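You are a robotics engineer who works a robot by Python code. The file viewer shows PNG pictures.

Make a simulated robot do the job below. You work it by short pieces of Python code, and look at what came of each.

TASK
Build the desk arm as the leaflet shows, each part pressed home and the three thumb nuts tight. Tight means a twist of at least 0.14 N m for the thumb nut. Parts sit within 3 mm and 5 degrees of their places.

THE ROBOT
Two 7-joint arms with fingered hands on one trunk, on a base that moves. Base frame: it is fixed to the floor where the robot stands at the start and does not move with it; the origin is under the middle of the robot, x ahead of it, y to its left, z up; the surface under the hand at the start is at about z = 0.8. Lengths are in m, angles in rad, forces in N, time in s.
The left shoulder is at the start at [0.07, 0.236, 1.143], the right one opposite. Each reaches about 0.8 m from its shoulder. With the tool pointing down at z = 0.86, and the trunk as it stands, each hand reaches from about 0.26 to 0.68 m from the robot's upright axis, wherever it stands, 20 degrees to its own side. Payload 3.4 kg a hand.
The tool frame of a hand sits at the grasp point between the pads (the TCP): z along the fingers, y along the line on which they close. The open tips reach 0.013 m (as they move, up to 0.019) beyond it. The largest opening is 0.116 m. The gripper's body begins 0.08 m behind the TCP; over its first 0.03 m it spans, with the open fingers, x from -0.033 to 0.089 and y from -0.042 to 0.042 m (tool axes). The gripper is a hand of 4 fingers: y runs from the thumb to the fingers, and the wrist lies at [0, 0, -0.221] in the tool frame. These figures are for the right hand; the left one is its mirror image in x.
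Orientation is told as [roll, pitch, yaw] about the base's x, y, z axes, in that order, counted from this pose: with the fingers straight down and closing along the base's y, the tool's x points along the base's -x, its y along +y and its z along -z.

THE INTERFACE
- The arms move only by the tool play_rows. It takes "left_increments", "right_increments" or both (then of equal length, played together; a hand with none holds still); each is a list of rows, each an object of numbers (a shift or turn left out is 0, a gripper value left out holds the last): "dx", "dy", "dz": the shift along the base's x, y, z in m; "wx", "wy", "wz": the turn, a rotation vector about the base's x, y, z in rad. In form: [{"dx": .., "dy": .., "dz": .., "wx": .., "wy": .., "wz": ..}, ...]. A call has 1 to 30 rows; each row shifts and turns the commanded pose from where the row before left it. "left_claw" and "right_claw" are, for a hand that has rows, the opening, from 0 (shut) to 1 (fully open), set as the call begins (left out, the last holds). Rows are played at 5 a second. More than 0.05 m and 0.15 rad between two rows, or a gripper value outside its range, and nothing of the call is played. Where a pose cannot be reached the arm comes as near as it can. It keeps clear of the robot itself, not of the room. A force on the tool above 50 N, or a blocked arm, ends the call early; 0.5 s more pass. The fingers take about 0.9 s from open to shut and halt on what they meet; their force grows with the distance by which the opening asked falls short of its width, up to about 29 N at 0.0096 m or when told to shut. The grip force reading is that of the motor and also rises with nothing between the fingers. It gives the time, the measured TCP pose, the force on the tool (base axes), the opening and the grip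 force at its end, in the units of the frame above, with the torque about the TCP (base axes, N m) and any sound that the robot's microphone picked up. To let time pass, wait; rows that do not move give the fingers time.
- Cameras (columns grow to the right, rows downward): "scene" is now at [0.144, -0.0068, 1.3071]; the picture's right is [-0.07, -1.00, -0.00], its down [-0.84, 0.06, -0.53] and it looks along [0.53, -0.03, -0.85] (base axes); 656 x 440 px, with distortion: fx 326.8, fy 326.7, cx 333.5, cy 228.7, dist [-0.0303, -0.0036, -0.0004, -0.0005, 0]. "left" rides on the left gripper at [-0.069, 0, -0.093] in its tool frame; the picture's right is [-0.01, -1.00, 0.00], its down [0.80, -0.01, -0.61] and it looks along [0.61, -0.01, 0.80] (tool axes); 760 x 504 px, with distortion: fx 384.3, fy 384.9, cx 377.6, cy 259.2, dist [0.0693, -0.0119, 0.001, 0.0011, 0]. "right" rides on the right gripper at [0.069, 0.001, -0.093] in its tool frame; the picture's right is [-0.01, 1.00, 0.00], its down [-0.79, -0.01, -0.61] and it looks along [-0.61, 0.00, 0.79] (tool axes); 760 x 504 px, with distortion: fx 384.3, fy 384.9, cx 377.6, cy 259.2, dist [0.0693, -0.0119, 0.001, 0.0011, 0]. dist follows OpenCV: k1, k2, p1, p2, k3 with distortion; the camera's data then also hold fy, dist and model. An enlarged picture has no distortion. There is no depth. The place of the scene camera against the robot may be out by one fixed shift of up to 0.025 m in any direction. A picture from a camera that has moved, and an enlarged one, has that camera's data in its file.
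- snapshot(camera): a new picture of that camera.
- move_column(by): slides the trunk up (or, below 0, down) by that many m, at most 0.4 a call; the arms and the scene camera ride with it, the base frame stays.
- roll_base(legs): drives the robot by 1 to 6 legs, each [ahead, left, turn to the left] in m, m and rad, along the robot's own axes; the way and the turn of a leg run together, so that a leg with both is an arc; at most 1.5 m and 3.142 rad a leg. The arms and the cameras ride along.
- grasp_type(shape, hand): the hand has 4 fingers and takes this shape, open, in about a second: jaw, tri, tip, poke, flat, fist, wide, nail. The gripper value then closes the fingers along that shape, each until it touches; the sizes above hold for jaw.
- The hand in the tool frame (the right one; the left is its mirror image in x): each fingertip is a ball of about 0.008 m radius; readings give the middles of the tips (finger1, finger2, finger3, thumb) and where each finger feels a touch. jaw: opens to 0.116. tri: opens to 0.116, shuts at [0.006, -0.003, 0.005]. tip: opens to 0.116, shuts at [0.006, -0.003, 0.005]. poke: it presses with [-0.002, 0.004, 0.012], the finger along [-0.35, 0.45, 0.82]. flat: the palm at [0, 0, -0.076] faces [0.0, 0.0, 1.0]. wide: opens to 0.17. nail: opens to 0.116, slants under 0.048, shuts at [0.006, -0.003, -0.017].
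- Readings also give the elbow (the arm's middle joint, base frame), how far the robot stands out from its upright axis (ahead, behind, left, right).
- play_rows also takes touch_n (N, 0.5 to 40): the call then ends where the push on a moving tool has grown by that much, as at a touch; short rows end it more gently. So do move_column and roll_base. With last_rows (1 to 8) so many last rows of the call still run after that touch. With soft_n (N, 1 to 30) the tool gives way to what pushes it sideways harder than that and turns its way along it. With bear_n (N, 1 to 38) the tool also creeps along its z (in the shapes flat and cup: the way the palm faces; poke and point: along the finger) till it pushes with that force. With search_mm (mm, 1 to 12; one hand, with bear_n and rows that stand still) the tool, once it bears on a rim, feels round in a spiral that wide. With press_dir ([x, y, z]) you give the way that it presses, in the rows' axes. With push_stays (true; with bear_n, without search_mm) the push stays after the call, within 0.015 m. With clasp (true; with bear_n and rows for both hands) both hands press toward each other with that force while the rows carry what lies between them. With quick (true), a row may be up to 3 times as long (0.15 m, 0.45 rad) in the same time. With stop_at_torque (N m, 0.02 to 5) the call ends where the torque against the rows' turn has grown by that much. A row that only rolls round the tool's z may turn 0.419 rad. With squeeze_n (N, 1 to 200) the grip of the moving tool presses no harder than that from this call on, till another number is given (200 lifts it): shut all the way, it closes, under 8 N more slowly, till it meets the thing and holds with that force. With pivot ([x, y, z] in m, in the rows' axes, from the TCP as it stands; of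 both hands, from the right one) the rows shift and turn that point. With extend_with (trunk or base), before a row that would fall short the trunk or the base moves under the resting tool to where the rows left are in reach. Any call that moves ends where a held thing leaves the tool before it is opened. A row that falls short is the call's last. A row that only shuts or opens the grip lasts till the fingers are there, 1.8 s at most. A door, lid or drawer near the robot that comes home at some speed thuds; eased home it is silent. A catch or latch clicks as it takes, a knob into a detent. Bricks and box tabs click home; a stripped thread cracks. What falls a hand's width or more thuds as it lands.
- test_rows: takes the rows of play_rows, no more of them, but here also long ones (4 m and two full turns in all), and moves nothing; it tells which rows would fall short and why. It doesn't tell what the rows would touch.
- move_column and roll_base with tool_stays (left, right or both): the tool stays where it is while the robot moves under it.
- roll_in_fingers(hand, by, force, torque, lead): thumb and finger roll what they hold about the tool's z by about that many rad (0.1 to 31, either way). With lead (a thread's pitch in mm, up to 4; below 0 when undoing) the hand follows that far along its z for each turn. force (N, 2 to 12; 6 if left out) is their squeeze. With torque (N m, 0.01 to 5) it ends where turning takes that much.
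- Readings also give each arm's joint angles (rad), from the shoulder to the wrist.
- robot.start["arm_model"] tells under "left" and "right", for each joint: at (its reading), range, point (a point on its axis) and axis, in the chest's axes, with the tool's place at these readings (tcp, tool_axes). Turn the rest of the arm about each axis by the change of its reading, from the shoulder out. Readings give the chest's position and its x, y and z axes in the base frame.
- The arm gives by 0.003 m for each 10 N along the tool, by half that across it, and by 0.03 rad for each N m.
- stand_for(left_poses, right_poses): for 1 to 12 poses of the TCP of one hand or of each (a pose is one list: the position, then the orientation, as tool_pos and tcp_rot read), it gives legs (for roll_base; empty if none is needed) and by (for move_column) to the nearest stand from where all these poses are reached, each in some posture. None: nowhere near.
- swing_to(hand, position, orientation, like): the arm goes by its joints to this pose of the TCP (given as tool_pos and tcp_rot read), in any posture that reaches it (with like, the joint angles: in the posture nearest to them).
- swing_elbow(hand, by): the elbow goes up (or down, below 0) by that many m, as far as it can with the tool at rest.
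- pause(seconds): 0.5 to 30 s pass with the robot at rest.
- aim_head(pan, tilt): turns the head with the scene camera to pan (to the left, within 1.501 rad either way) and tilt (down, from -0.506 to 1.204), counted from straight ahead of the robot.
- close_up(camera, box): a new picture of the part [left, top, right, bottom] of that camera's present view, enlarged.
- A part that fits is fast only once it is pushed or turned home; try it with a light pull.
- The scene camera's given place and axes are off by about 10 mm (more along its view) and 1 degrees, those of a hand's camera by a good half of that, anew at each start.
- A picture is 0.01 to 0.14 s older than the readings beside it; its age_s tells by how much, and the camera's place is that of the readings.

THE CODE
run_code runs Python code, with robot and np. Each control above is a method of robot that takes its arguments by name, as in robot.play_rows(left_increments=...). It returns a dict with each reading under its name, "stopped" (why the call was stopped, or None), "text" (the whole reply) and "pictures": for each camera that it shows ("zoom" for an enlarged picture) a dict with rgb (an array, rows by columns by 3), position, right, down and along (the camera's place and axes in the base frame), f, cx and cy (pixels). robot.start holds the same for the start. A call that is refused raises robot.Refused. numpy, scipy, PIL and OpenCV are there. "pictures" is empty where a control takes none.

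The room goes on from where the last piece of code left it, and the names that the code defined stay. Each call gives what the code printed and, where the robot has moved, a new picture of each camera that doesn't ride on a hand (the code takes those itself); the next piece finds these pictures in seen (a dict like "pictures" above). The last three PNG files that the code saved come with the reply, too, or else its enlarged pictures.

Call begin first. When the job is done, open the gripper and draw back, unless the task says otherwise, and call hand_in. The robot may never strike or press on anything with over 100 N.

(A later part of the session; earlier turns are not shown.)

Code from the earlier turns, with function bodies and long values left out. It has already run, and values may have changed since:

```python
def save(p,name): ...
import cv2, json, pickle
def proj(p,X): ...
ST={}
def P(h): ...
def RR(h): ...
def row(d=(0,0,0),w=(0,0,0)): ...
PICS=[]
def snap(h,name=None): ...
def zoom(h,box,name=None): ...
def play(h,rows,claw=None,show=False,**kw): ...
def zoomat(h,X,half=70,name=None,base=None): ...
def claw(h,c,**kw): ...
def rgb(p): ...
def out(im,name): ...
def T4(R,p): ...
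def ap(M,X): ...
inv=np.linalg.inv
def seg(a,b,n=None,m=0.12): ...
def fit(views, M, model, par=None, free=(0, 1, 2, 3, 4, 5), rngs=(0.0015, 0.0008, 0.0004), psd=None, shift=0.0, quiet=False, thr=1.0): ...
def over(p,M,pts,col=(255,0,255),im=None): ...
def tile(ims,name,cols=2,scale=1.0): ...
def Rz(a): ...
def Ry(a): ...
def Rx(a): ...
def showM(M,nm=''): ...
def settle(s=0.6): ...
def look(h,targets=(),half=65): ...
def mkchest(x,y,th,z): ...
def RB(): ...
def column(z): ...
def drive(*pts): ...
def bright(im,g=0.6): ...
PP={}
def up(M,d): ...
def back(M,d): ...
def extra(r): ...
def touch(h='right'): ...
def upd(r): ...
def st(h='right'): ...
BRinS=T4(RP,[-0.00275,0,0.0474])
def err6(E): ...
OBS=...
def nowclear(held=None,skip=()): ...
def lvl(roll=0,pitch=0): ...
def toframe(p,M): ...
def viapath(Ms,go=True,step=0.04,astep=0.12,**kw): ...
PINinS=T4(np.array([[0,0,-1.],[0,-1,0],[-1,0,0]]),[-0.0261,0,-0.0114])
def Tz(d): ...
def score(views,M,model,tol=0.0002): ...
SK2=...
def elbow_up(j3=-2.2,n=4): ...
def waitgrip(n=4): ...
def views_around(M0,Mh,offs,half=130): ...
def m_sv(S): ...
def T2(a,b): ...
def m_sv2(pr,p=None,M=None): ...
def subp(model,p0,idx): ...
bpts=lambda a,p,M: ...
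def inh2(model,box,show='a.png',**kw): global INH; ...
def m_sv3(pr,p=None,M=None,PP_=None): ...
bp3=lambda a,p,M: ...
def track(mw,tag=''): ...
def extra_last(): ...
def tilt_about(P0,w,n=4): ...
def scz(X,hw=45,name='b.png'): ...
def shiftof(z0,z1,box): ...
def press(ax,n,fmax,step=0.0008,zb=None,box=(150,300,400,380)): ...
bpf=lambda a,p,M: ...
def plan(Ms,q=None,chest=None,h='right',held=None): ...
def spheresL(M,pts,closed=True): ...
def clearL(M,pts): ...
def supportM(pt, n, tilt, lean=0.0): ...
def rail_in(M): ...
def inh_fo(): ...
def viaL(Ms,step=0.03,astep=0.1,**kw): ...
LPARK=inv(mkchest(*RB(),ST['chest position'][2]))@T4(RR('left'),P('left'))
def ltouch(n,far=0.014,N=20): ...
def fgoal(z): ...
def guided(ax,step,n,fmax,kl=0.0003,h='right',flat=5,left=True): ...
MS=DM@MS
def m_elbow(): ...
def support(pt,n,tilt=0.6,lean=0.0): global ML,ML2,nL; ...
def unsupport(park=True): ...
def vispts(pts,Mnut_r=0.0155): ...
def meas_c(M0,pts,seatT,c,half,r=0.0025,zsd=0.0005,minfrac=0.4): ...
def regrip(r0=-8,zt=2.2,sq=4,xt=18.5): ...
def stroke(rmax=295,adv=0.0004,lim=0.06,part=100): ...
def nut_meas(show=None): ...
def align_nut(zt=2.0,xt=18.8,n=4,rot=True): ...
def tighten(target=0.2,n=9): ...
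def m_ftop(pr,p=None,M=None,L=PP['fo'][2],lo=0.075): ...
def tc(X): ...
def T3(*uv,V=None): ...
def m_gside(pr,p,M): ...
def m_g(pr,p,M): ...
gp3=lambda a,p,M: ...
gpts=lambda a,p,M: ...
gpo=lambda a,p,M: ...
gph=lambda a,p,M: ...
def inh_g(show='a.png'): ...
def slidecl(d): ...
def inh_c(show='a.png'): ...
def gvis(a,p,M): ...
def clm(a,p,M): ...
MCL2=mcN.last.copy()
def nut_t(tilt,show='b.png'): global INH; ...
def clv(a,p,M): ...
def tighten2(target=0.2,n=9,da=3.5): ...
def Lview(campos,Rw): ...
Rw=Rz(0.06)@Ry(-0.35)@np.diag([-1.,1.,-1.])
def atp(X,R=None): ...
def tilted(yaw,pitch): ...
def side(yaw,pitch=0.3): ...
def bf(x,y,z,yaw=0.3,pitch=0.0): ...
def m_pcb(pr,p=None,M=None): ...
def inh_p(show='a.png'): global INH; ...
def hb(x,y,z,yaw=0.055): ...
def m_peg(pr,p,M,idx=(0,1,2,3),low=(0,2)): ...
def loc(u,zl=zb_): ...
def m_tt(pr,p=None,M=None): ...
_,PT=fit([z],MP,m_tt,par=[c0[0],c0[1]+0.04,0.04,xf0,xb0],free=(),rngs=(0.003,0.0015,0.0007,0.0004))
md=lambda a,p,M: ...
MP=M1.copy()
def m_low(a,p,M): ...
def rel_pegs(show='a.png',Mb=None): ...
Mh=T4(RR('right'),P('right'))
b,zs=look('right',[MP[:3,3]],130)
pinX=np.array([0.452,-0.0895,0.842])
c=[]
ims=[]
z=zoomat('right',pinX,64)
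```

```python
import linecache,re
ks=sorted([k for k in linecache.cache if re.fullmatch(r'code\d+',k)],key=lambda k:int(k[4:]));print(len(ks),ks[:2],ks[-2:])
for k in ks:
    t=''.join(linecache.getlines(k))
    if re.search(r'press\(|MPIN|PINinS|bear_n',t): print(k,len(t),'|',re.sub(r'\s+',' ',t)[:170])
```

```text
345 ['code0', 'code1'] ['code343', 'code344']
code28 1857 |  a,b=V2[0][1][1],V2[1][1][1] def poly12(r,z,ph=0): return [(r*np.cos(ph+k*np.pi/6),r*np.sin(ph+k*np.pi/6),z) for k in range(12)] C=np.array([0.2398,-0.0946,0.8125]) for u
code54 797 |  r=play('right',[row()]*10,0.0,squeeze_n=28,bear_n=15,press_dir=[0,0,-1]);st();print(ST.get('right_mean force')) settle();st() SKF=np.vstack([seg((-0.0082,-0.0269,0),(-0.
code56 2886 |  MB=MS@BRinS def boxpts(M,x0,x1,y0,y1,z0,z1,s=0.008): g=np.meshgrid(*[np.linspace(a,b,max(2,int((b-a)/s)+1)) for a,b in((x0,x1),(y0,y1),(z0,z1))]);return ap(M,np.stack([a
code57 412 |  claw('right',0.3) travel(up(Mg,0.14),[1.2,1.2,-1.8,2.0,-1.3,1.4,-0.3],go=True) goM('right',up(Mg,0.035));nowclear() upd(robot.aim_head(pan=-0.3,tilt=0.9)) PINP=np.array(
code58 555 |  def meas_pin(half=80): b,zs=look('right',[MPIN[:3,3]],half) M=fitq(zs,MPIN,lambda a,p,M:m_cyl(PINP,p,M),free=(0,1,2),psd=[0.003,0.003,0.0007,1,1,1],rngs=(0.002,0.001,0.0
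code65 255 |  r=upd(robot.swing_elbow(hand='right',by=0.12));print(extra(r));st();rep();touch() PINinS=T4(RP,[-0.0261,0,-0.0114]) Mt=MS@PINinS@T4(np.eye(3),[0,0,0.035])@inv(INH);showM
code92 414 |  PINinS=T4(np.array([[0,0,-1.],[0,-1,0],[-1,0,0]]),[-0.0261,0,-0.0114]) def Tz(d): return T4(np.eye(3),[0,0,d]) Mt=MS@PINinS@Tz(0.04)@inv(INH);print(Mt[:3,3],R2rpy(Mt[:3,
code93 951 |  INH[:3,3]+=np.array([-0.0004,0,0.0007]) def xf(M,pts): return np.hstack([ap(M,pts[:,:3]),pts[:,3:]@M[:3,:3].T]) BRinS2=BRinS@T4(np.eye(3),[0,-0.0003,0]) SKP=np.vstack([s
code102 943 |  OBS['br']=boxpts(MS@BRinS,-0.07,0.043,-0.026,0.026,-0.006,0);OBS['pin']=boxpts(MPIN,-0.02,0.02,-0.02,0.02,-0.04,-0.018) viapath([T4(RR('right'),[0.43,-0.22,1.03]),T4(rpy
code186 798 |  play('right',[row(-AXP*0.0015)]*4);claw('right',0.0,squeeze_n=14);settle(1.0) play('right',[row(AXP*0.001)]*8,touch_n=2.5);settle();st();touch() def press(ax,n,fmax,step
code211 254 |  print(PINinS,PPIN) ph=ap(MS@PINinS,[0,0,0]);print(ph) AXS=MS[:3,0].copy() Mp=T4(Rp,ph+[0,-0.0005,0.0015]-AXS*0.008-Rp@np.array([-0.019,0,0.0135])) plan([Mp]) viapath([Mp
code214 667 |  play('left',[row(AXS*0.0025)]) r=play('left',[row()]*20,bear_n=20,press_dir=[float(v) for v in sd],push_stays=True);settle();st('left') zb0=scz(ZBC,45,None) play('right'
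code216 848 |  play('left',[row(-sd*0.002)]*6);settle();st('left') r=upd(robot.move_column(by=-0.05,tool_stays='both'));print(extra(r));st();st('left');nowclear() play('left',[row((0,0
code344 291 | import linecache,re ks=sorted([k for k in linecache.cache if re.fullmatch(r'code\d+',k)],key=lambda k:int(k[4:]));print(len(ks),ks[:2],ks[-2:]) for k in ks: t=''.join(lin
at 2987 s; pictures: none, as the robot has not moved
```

```python
Mh=T4(RR('right'),P('right'))
way=[T4(np.eye(3),[0.05,-0.02,0.01])@Mh,T4(np.eye(3),[0.08,-0.09,0.04])@Mh,bf(0.39,-0.29,0.95)]
plan(way);viapath(way,step=0.02,astep=0.08)
drive((0.155,-0.86,1.38));column(1.36)
drive((0.13,-0.88,0.5),(-0.06,-0.8,-0.3),(-0.085,-0.35,-0.4),(-0.065,-0.05,-0.15));nowclear()
upd(robot.aim_head(pan=-0.15,tilt=1.05))
TTC=ap(MP,[PT[0],PT[1],0]);print(TTC,MS[:3,3])
```

```text
[ 0.508 -0.255  0.862] q [ 0.25  1.12 -1.22  1.89 -1.13 -0.68 -2.57] elbow [ 0.67 -0.65  1.12] mg 0.43 {'cl': 0.042, 'gr': 0.076, 'table': 0.033}
   [ 0.538 -0.325  0.892] q [ 0.16  1.4  -1.27  2.1  -1.27 -0.81 -2.39] elbow [ 0.7  -0.68  1.18] mg 0.41 {'wall': 0.07}
   [ 0.546 -0.348  0.95 ] q [ 0.11  1.46 -1.32  2.08 -1.67 -1.09 -2.1 ] elbow [ 0.7  -0.69  1.2 ] mg 0.44 {'wall': 0.068}
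right t 2989.5 pos [ 0.5457 -0.3483  0.9506] rel.level [ 1.6132 -0.0041 -0.001 ] F [-0.6  0.2 -0.1] M [-0.01, -0.02, 0.01] w 0.076 gf 0.2 
   q [ 0.068  1.471 -1.285  2.091 -1.667 -1.089 -2.108] clear {'wall': 0.067}
base [ 0.1597 -0.8609  1.377 ] None 
column [0.1579, -0.8575, 1.3598] None 
base [-0.096  -0.0609 -0.121 ] None 
   q [ 0.054  1.47  -1.269  2.089 -1.669 -1.089 -2.11 ] clear {}
[ 0.4615 -0.0901  0.8225] [ 0.461  -0.0894  0.8534]
at 3004 s; pictures: scene
```

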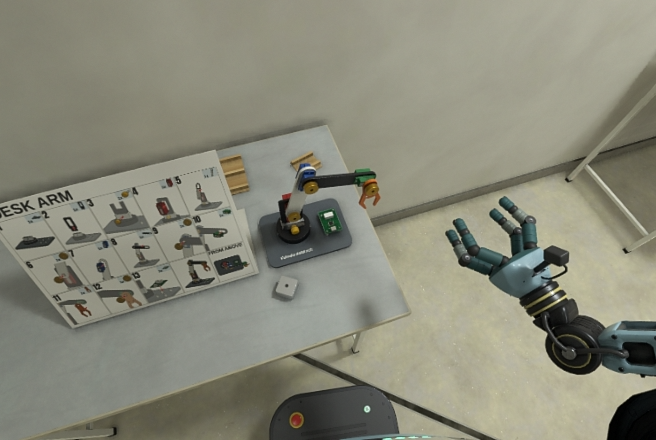

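```python
drive((-0.06,-0.05,-0.15));column(1.33)
claw('right',0.0,squeeze_n=14)
AXS=MS[:3,0].copy();ph=ap(MS@PINinS,[0,0,0]);print(ph)
Rp=lvl(0,0.15)
Mp=T4(Rp,ph+[0,-0.0005,0.0]-AXS*0.012-Rp@np.array([-0.019,0,0.0135]))
way=[T4(lvl(),[0.29,-0.28,1.0]),T4(Rp,[0.32,-0.13,0.93]),up(back(Mp,0.03),0.015)]
q=plan(way);plan([Mp,T4(np.eye(3),AXS*0.012)@Mp],q);print(OBS['pin'].max(0))
viapath(way,step=0.025);elbow_up(-1.6,2)
b,zs=look('right',[ap(MS,[-0.015,0,-0.008])],75);out(bright(over(zs[0],MS,SK2)),'a.png');save(b,'b.png')
```

```text
base [-0.058  -0.0448 -0.149 ] None 
column [-0.0599, -0.047, 1.3317] None 
[ 0.435  -0.0912  0.842 ]
   [ 0.29 -0.28  1.  ] q [ 0.04  1.07 -1.29  2.06 -1.54 -1.11 -2.54] elbow [-0.05 -0.52  1.18] mg 0.45 {}
   [ 0.32 -0.13  0.93] q [ 0.07  0.51 -1.32  1.74 -1.38 -1.04 -2.87] elbow [-0.02 -0.4   1.08] mg 0.13 {'pin': 0.078}
   [ 0.383 -0.096  0.882] q [ 0.2   0.25 -1.32  1.32 -1.41 -0.96 -2.72] elbow [ 0.03 -0.34  1.07] mg 0.28 {'leaf': 0.059, 'br': 0.049, 'pin': 0.028, 'base': 0.037, 'up': 0.037, 'table': 0.047}
   [ 0.413 -0.093  0.863] q [ 0.27  0.16 -1.33  1.11 -1.44 -0.93 -2.6 ] elbow [ 0.05 -0.32  1.07] mg 0.40 {'leaf': 0.039, 'br': 0.019, 'pin': 0.013, 'base': 0.005, 'up': 0.016, 'bl': 0.068, 'table': 0.028}
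   [ 0.425 -0.093  0.863] q [ 0.3   0.13 -1.33  1.07 -1.43 -0.91 -2.59] elbow [ 0.06 -0.31  1.07] mg 0.41 {'leaf': 0.036, 'br': 0.007, 'pin': 0.013, 'base': 0.004, 'up': 0.011, 'bl': 0.059, 'table': 0.028}
[ 0.3335 -0.0246  0.8262]
right t 3014.1 pos [ 0.3838 -0.0975  0.8812] rel.level [-0.0028 -0.1488 -0.0019] F [-0.1 -0.5  0.1] M [-0.01, 0.01, 0.0] w 0.0003 gf 14.5 
   q [ 0.192  0.248 -1.316  1.318 -1.421 -0.963 -2.719] clear {'leaf': 0.057, 'br': 0.049, 'pin': 0.028, 'base': 0.037, 'up': 0.037, 'table': 0.046}
   q [ 0.592  0.239 -1.885  1.325 -0.981 -1.293 -2.583] elbow [0.1079, -0.351, 1.0991] clear [0.511 0.255 0.105]
at 3016 s; pictures: scene, a.png, b.png
```

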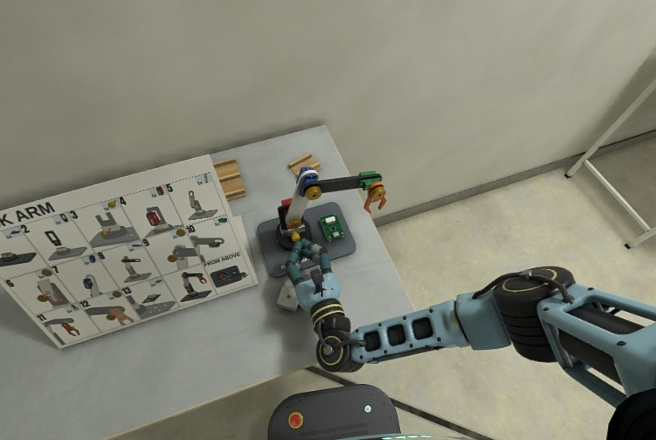

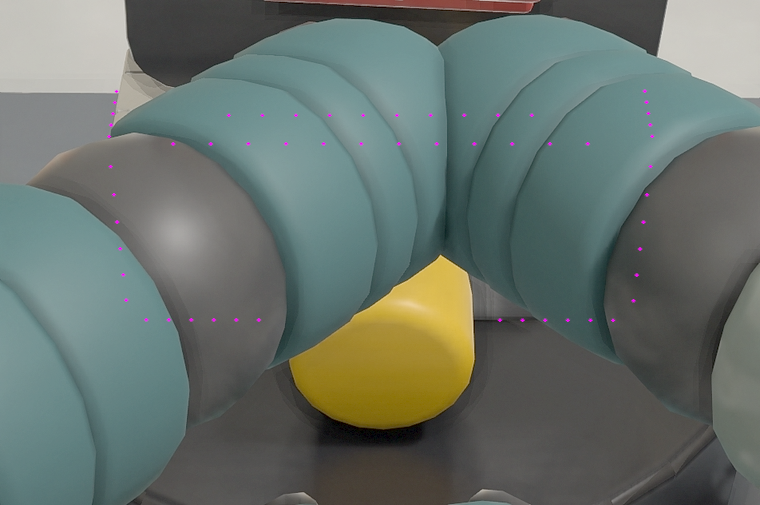

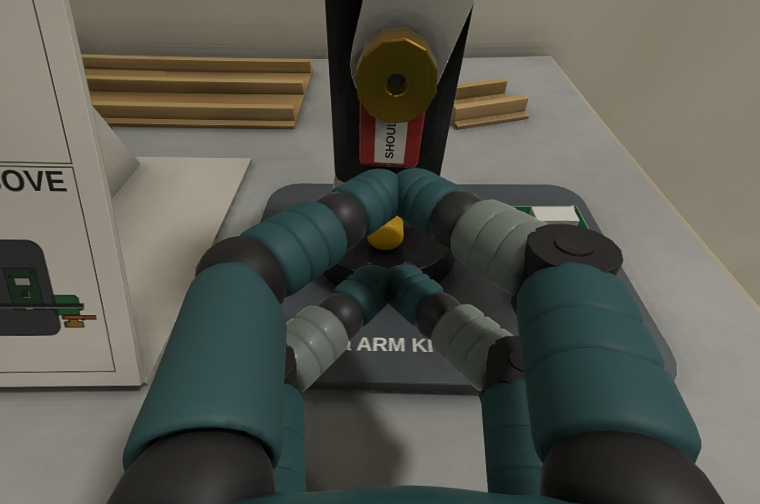

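```python
viapath([Mp@Tz(-0.008),Mp],step=0.005,touch_n=2.5)
ZBC=[0.44,-0.05,0.81];zb0=scz(ZBC,45,'b.png')
play('right',[row(AXS*0.001)]*6,touch_n=2)
for k in range(18):
    r=play('right',[row(AXS*0.0005)]);r2=settle(0.5);f=np.array(ST['right_mean force']);e=extra(r)+extra(r2);R=RR('right')
    tip=ap(T4(R,P('right')),[-0.019,0,0.0135]);sh=shiftof(zb0,scz(ZBC,45,None),(190,150,290,300))
    print(k,'tip past seat %.1f'%((tip-ph)@AXS*1000),'f %.1f'%(-f@AXS),f,'My %.2f'%(R.T@np.array(ST['right_moment']))[1],sh,e)
    if -f@AXS>2.6 or 'heard' in e or r['stopped'] or np.linalg.norm(sh[0])>0.6: break
touch();scz([0.45,-0.09,0.845],25,'a.png');out(bright(rgb(zoom('right',[290,170,490,303]))),'c.png')
```

```text
right t 3018.1 pos [ 0.4108 -0.0926  0.8628] rel.level [-0.0038 -0.1508 -0.0015] F [-0.9 -0.4 -0.4] M [0.05, -0.02, 0.02] w 0.0003 gf 14.2 
   q [ 0.593  0.152 -1.869  1.134 -0.983 -1.213 -2.503] clear {'leaf': 0.038, 'br': 0.022, 'pin': 0.013, 'base': 0.007, 'up': 0.017, 'bl': 0.071, 'table': 0.029}
0 tip past seat -6.6 f 0.3 [-0.31 -0.01  0.1 ] My 0.03 (array([0., 0., 0.]), 1.0) 
1 tip past seat -6.7 f -0.0 [0.02 0.26 0.09] My 0.03 (array([0., 0., 0.]), 1.0) 
2 tip past seat -5.0 f 0.1 [-0.09  0.    0.23] My -0.02 (array([0., 0., 0.]), 1.0) 
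3 tip past seat -4.9 f -0.0 [-0.01  0.28 -0.28] My -0.01 (array([0., 0., 0.]), 1.0) 
4 tip past seat -4.9 f 0.1 [-0.08  0.07  0.02] My 0.03 (array([0., 0., 0.]), 1.0) 
5 tip past seat -5.2 f -0.2 [ 0.23 -0.06 -0.17] My -0.01 (array([ 0.5, -0.1,  0. ]), 1.0) 
6 tip past seat -5.2 f -0.0 [0.03 0.18 0.05] My 0.02 (array([0., 0., 0.]), 1.0) 
7 tip past seat -2.6 f -0.1 [ 0.16 -0.33  0.13] My 0.01 (array([0., 0., 0.]), 0.99) 
8 tip past seat -2.7 f 0.2 [-0.16 -0.23 -0.13] My 0.02 (array([ 0.4, -0.1,  0. ]), 0.99) 
9 tip past seat -2.7 f 0.6 [-0.57 -0.1  -0.12] My 0.00 (array([0., 0., 0.]), 1.0) 
10 tip past seat -1.9 f 0.4 [-0.41  0.13 -0.27] My -0.04 (array([0., 0., 0.]), 0.99) 
11 tip past seat -1.5 f 1.1 [-1.07 -0.11  0.46] My -0.04 (array([-0.1,  0. ,  0. ]), 1.0) 
12 tip past seat -1.5 f 1.1 [-1.1  -0.61  0.43] My -0.07 (array([0. , 0.1, 0. ]), 0.99) 
13 tip past seat -1.3 f 1.1 [-1.04 -0.19  0.45] My -0.02 (array([-0.1,  0. ,  0. ]), 0.99) 
14 tip past seat -1.3 f 2.5 [-2.44 -0.32  0.61] My -0.02 (array([-0.1, -0. ,  0. ]), 1.0) 
15 tip past seat -1.0 f 3.6 [-3.56 -1.24  0.71] My -0.03 (array([-0.7, -0. ,  0. ]), 0.99) 
   touch None
at 3034 s; pictures: scene, b.png, a.png, c.png
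```

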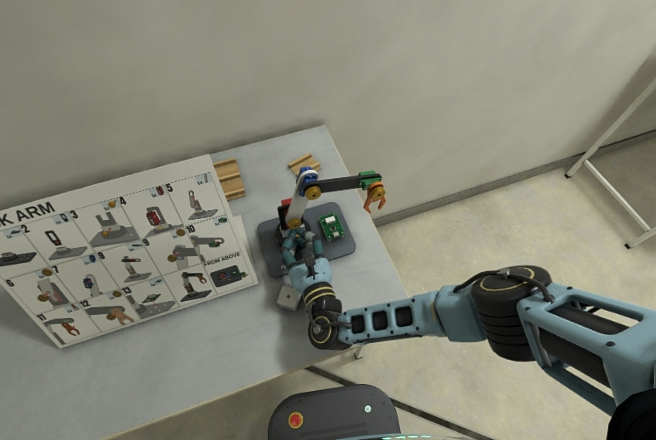

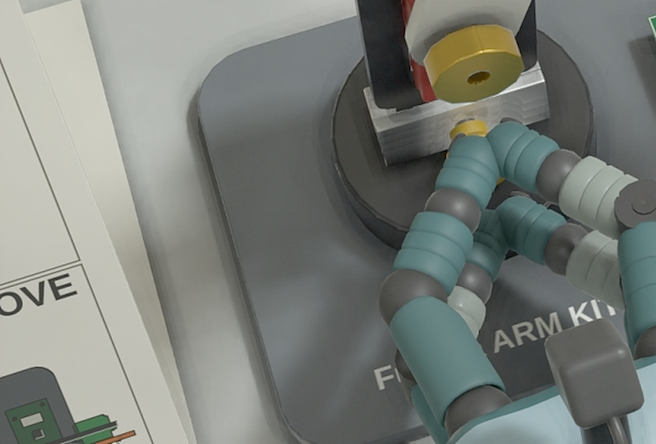

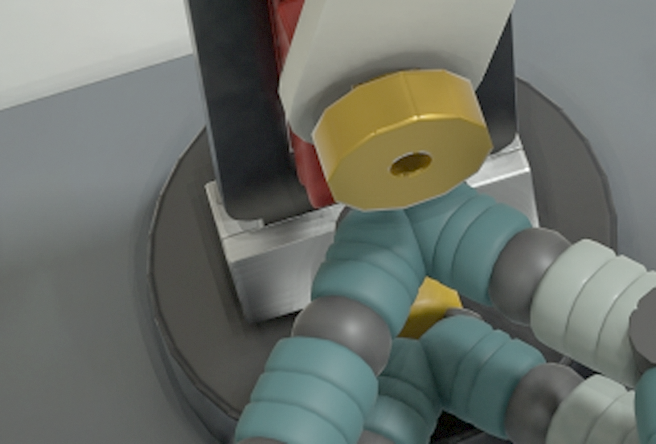

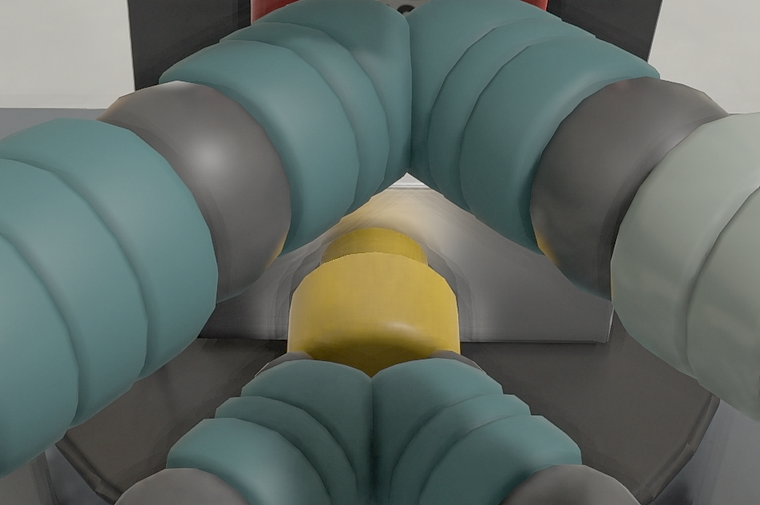

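```python
play('right',[row(-AXS*0.002)]*8+[row(-AXS*0.008+np.array([0,0,0.005]))]*6);st()
viapath([T4(Rp,[0.31,-0.16,0.95]),T4(lvl(),[0.28,-0.32,1.02])],step=0.025)
column(1.38)
Rw2=Rx(-0.2)@Rw
Ml_=Lview([0.443,0.065,1.19],Rw2);plan([up(Ml_,0.1),Ml_],h='left')
viaL([up(Ml_,0.12)],step=0.04,astep=0.12);viaL([Ml_],step=0.025)
settle();b=snap('left');z=zoomat('left',pinX,63,None,b);out(bright(rgb(z)),'a.png');save(b,'b.png')
```

```text
right t 3036.8 pos [ 0.3605 -0.0947  0.8929] rel.level [-0.0028 -0.1518 -0.0013] F [ 0.5 -0.2  0.7] M [-0.01, 0.01, 0.0] w 0.0003 gf 13.6 
right t 3039.9 pos [ 0.2828 -0.3204  1.0221] rel.level [ 0.002  -0.0014  0.0024] F [ 0.5 -0.6 -0.3] M [0.01, 0.02, 0.01] w 0.0003 gf 14.0 
   q [ 0.789  1.225 -2.115  2.161 -1.405 -1.353 -2.419] clear {}
column [-0.0584, -0.0481, 1.3774] None 
   [0.41  0.041 1.182] q [ 2.05  0.96 -2.04  2.23 -1.73  1.12 -0.04] elbow [0.24 0.36 1.45] mg 0.29 {}
   [0.41  0.041 1.082] q [ 1.82  0.9  -2.15  2.17 -2.05  0.96  0.11] elbow [0.26 0.35 1.41] mg 0.34 {'leaf': 0.07}
left t 3043.1 pos [0.4069 0.0421 1.1996] rpy [-0.207 -0.329  0.127] F [-0.2 -0.5 -0.1] M [0.0, 0.01, 0.02] w 0.0 gf 10.2 
   qL [ 2.063  0.99  -1.997  2.244 -1.689  1.169 -0.058] {}
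left t 3045.5 pos [0.4139 0.0427 1.0827] rpy [-0.216 -0.333  0.138] F [-0.3  0.1  0.1] M [0.0, 0.0, 0.03] w 0.0 gf 9.4 
   qL [ 1.81   0.922 -2.143  2.175 -2.054  0.963  0.101] {'leaf': 0.07}
at 3046 s; pictures: scene, a.png, b.png
```

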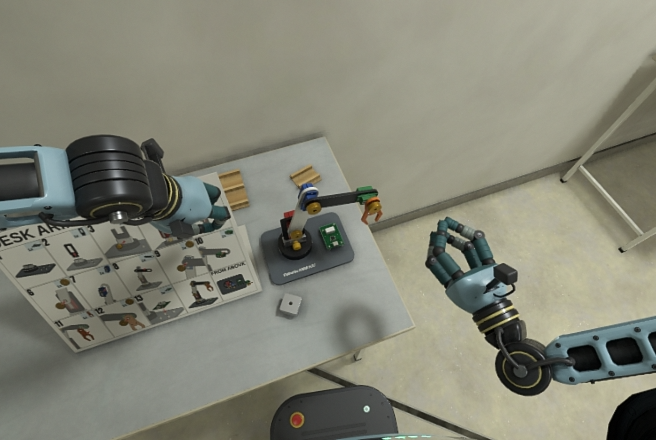

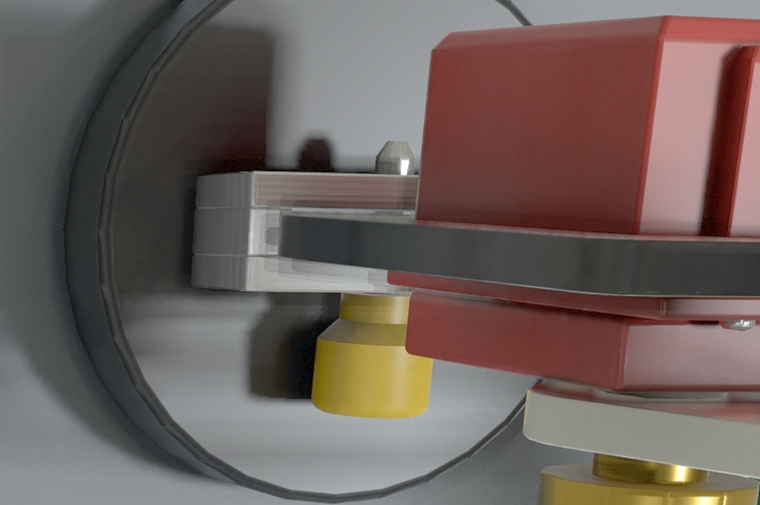

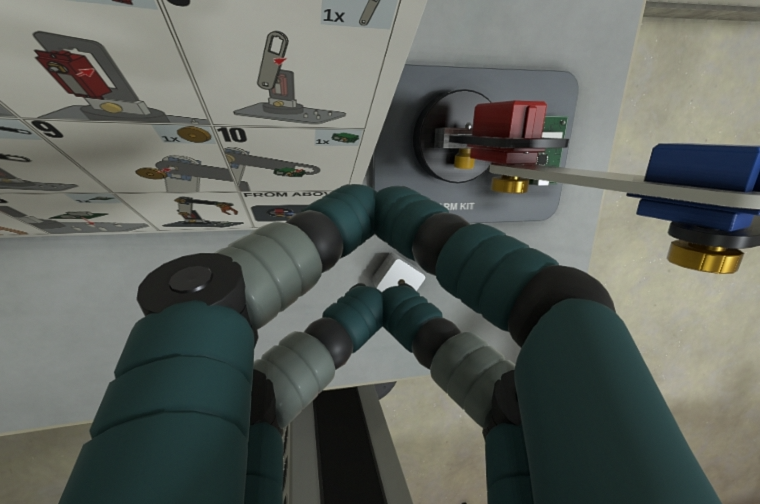

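```python
upd(robot.pause(seconds=30));b=snap('left');z2=zoomat('left',pinX,63,None,b);out(bright(rgb(z2)),'c.png')
viaL([up(Ml_,0.12),mkchest(*RB(),ST['chest position'][2])@LPARK],step=0.04,astep=0.14)
claw('right',0.9)
print(MCL2[:3,0],BRinS,PP['br'])
VF=[]
for X in ([0.33,-0.10,0.905],[0.33,-0.15,0.905]):
    viapath([T4(lvl(0,-0.15),[0.30,-0.16,0.96]),T4(lvl(0,-0.15),X)] if not VF else [T4(lvl(0,-0.15),X)],step=0.025)
    b,zs=look('right',[[0.458,-0.09,0.885]],170);VF.append(zs[0])
tile([bright(rgb(v)) for v in VF],'a.png')
```

```text
left t 3078.4 pos [0.405  0.2202 1.3205] rpy [-0.011  0.002  0.154] F [0.1 0.5 0.4] M [0.0, 0.01, -0.03] w 0.0 gf 10.3 
   qL [ 2.274  1.213 -1.883  1.829 -1.239  1.836 -0.644] {}
[-0.0377  0.1061  0.9936] [[ 0.      0.     -1.     -0.0027]
 [ 0.      1.      0.      0.    ]
 [ 1.      0.      0.      0.0474]
 [ 0.      0.      0.      1.    ]] [ 0.0271  0.0134  0.0258  0.0425  0.0199 -0.0592  0.0037 -0.0711]
right t 3082.6 pos [ 0.3316 -0.0977  0.9074] rel.level [0.001  0.1518 0.0008] F [ 0.1 -0.6  0.2] M [-0.01, 0.02, -0.05] w 0.1038 gf 0.0 
   q [ 0.377  0.044 -1.944  0.817 -1.335 -1.527 -2.246] clear {'pin': 0.042, 'table': 0.013}
right t 3084.3 pos [ 0.3288 -0.1511  0.9037] rel.level [0.     0.1518 0.0008] F [-0.7  0.8 -0.1] M [0.0, -0.02, -0.01] w 0.1038 gf 0.0 
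   q [ 0.41   0.201 -1.951  0.946 -1.356 -1.538 -2.215] clear {'pin': 0.052, 'cl': 0.079, 'table': 0.038}
at 3085 s; pictures: scene, c.png, a.png
```

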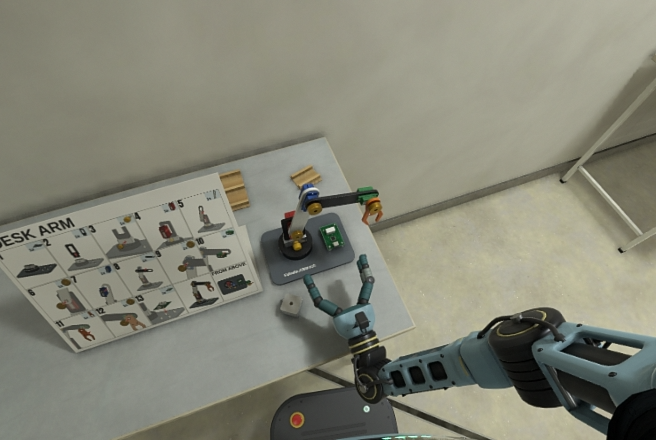

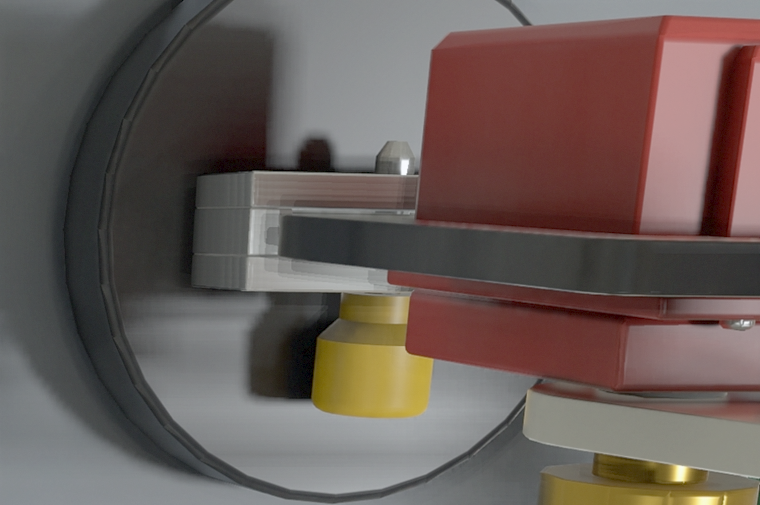

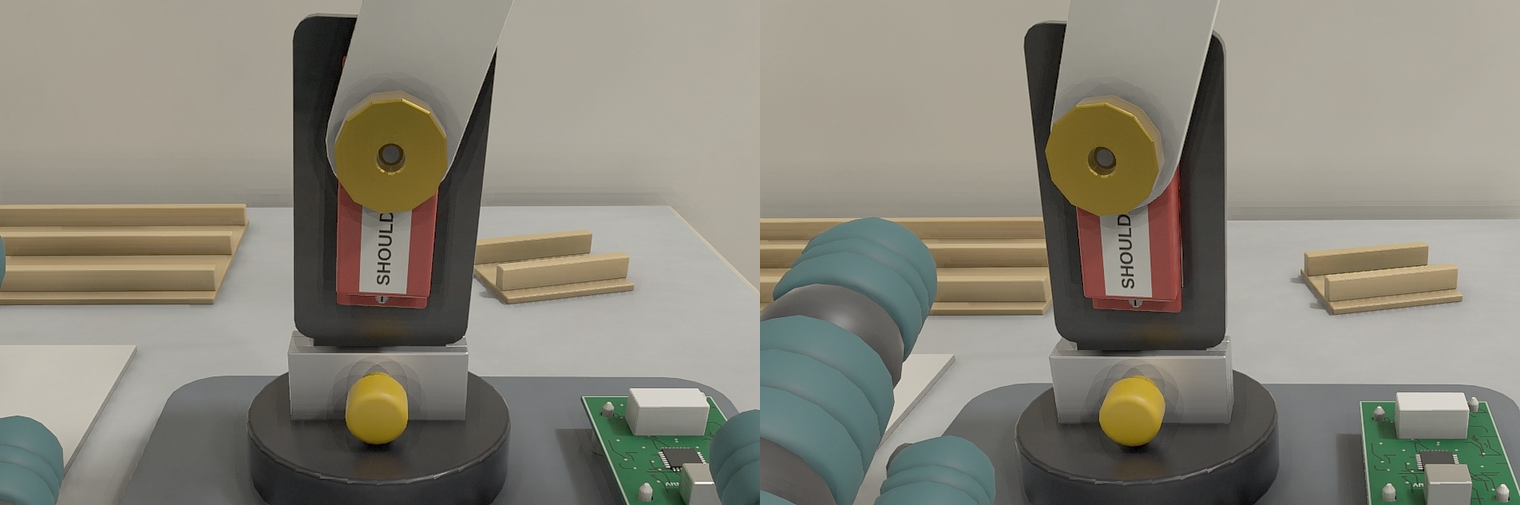

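```python
skf=SK2
MS2,_=fit(VF,MS,lambda a,p,M:skf,free=(0,1,2,5),psd=[0.003,0.003,0.001,1,1,0.02],rngs=(0.0015,0.0007,0.0003),shift=0.0005);Msv=list(fit.Ms);showM(MS2,'socket')
Vs=[toframe(v,M) for v,M in zip(VF,Msv)]
def m_bo(a,p,M):
    c=ap(inv(M),p['position']);o=[]
    for g in(1,-1):
        zz=-0.0052 if c[1]*g>0.0259 else -0.0003
        o.append(seg((-0.036,g*0.0259,zz),(0.036 if g==1 else 0.022,g*0.0259,zz),14))
    o.append(seg((0.0428,0.008,-0.0052),(0.0428,0.02,-0.0052),5))
    return np.vstack(o)
B0=BRinS@T4(np.eye(3),[-0.06,0,0])@T4(Ry(-0.03),[0,0,0])@T4(np.eye(3),[0.06,0,0]);print(B0[:3,3])
best=[]
for a in(-0.03,0,0.03):
    Bi=B0@T4(np.eye(3),[-0.06,0,0])@T4(Rz(a),[0,0,0])@T4(np.eye(3),[0.06,0,0])
    M,_=fit(Vs,Bi,m_bo,free=(0,1,2,5),psd=[0.001,0.003,0.001,1,1,0.05],rngs=(0.0012,0.0006,0.0003),quiet=True);best.append((score(Vs,M,m_bo),M))
s,MBr=max(best,key=lambda t:t[0]);print(s,'bracket vs nominal',err6(inv(BRinS)@MBr))
tile([bright(over(v,MBr,m_bo(0,v,MBr),(0,255,0),over(v,np.eye(4),skf))) for v in Vs],'a.png')
```

```text
fit n 105 of 112 med mm 0.088 d [ 0.0007  0.0012 -0.0005 -0.0007] par mm []
socket [ 0.4616 -0.0881  0.8529] euler [0.     0.     0.0698]
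[-0.0045  0.      0.0474]
49.850054299006295 bracket vs nominal [-0.5  -2.53  1.64  0.04 -1.72 -2.64]
at 3085 s; pictures: a.png
```

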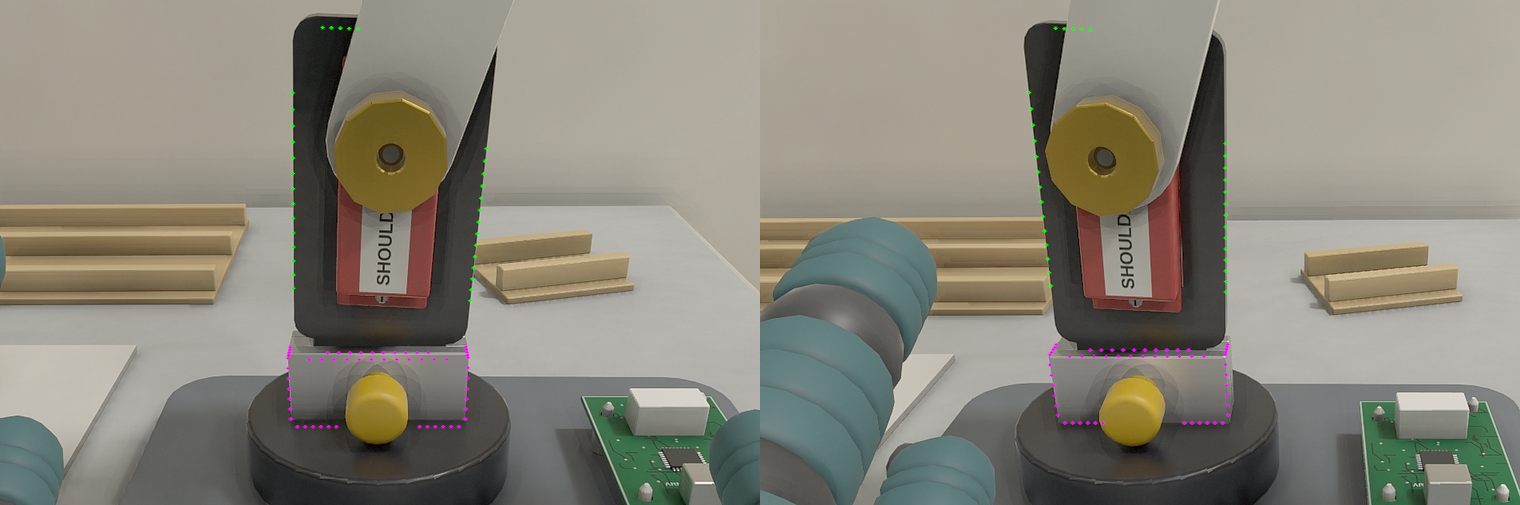

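```python
viapath([T4(lvl(0,0),[0.29,-0.18,0.97]),T4(lvl(),[0.27,-0.36,1.05]),T4(lvl(),[0.28,-0.46,1.10])],step=0.025)
claw('right',1.0,squeeze_n=200);claw('left',1.0,squeeze_n=200);settle();st();st('left')
s=snap('scene');s0=robot.start['pictures']['scene']
def top(p,z=0.812):
    xs=np.linspace(0.82,0.16,660);ys=np.linspace(0.5,-0.32,820);X,Y=np.meshgrid(xs,ys,indexing='ij')
    u=proj(p,np.c_[X.ravel(),Y.ravel(),np.full(X.size,z)]).reshape(660,820,2).astype('float32')
    return cv2.remap(np.array(p['rgb']),u[...,0],u[...,1],cv2.INTER_CUBIC)
tile([top(s0),top(s)],'a.png')
z1=zoomat('scene',[0.44,-0.15,0.92],75,None,s);z2=zoomat('scene',[0.352,0.10,0.835],55,None,s)
tile([bright(rgb(z1)),bright(rgb(z2))],'b.png')
```

```text
right t 3088.9 pos [ 0.28   -0.459   1.1008] rel.level [ 0.0042 -0.0025 -0.0012] F [ 0.4 -0.4  0. ] M [-0.03, -0.04, 0.0] w 0.1038 gf 0.1 
   q [ 0.857  1.644 -2.026  2.07  -1.66  -1.096 -1.944] clear {}
right t 3091.0 pos [ 0.28   -0.459   1.1008] rel.level [ 0.0032 -0.0019 -0.0021] F [ 0.6  0.5 -0.1] M [0.02, 0.0, -0.02] w 0.1156 gf 0.0 
left t 3091.0 pos [0.4061 0.2197 1.3213] rpy [-0.01   0.003  0.153] F [-0.6  0.2 -0.1] M [0.01, 0.03, 0.0] w 0.1153 gf 0.0
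at 3091 s; pictures: scene, a.png, b.png
```

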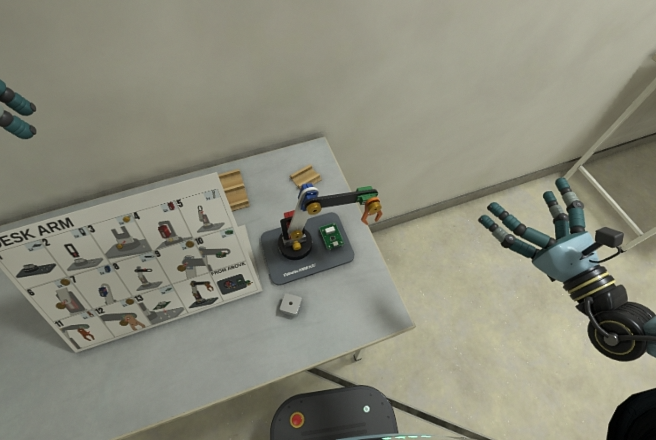

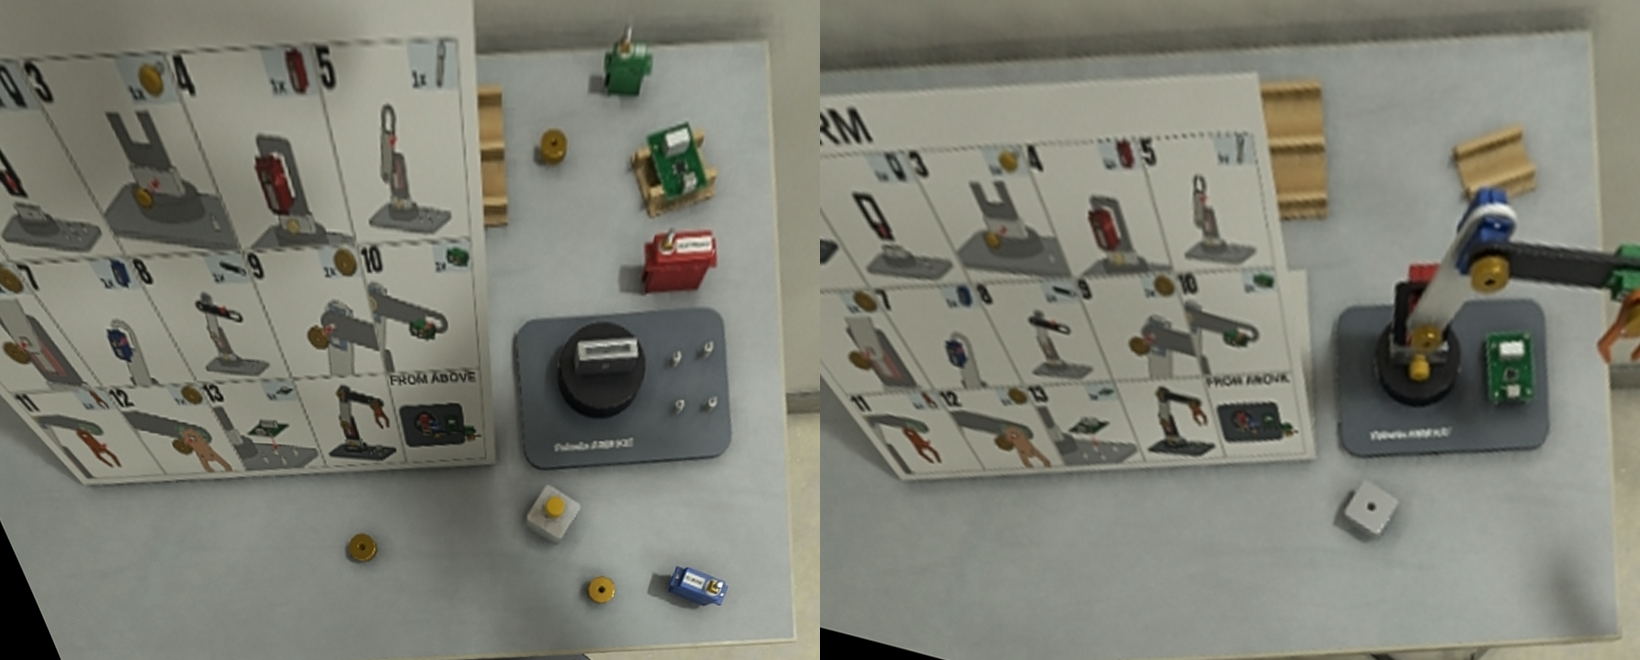

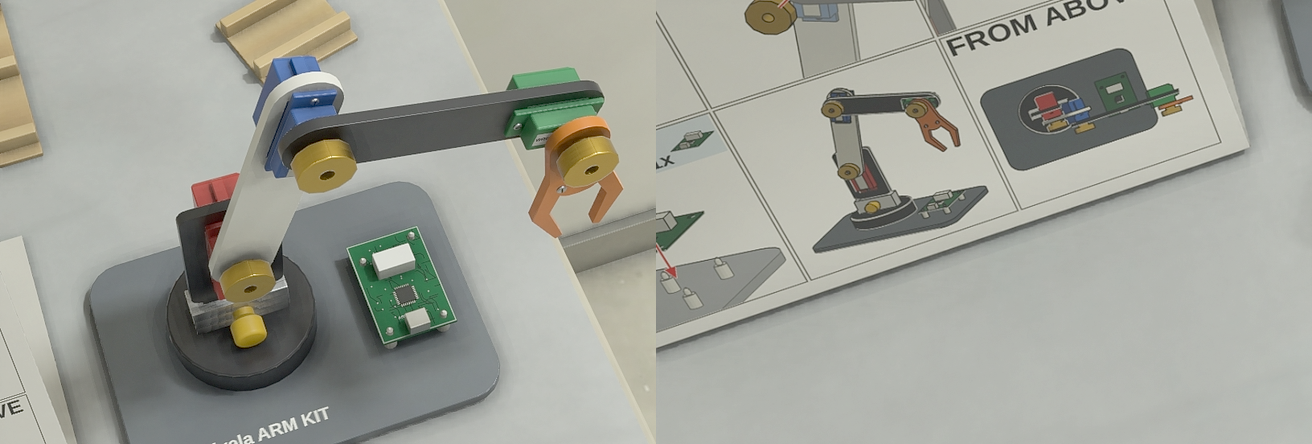

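Request:
hand_in()

```text
Handed in.
```

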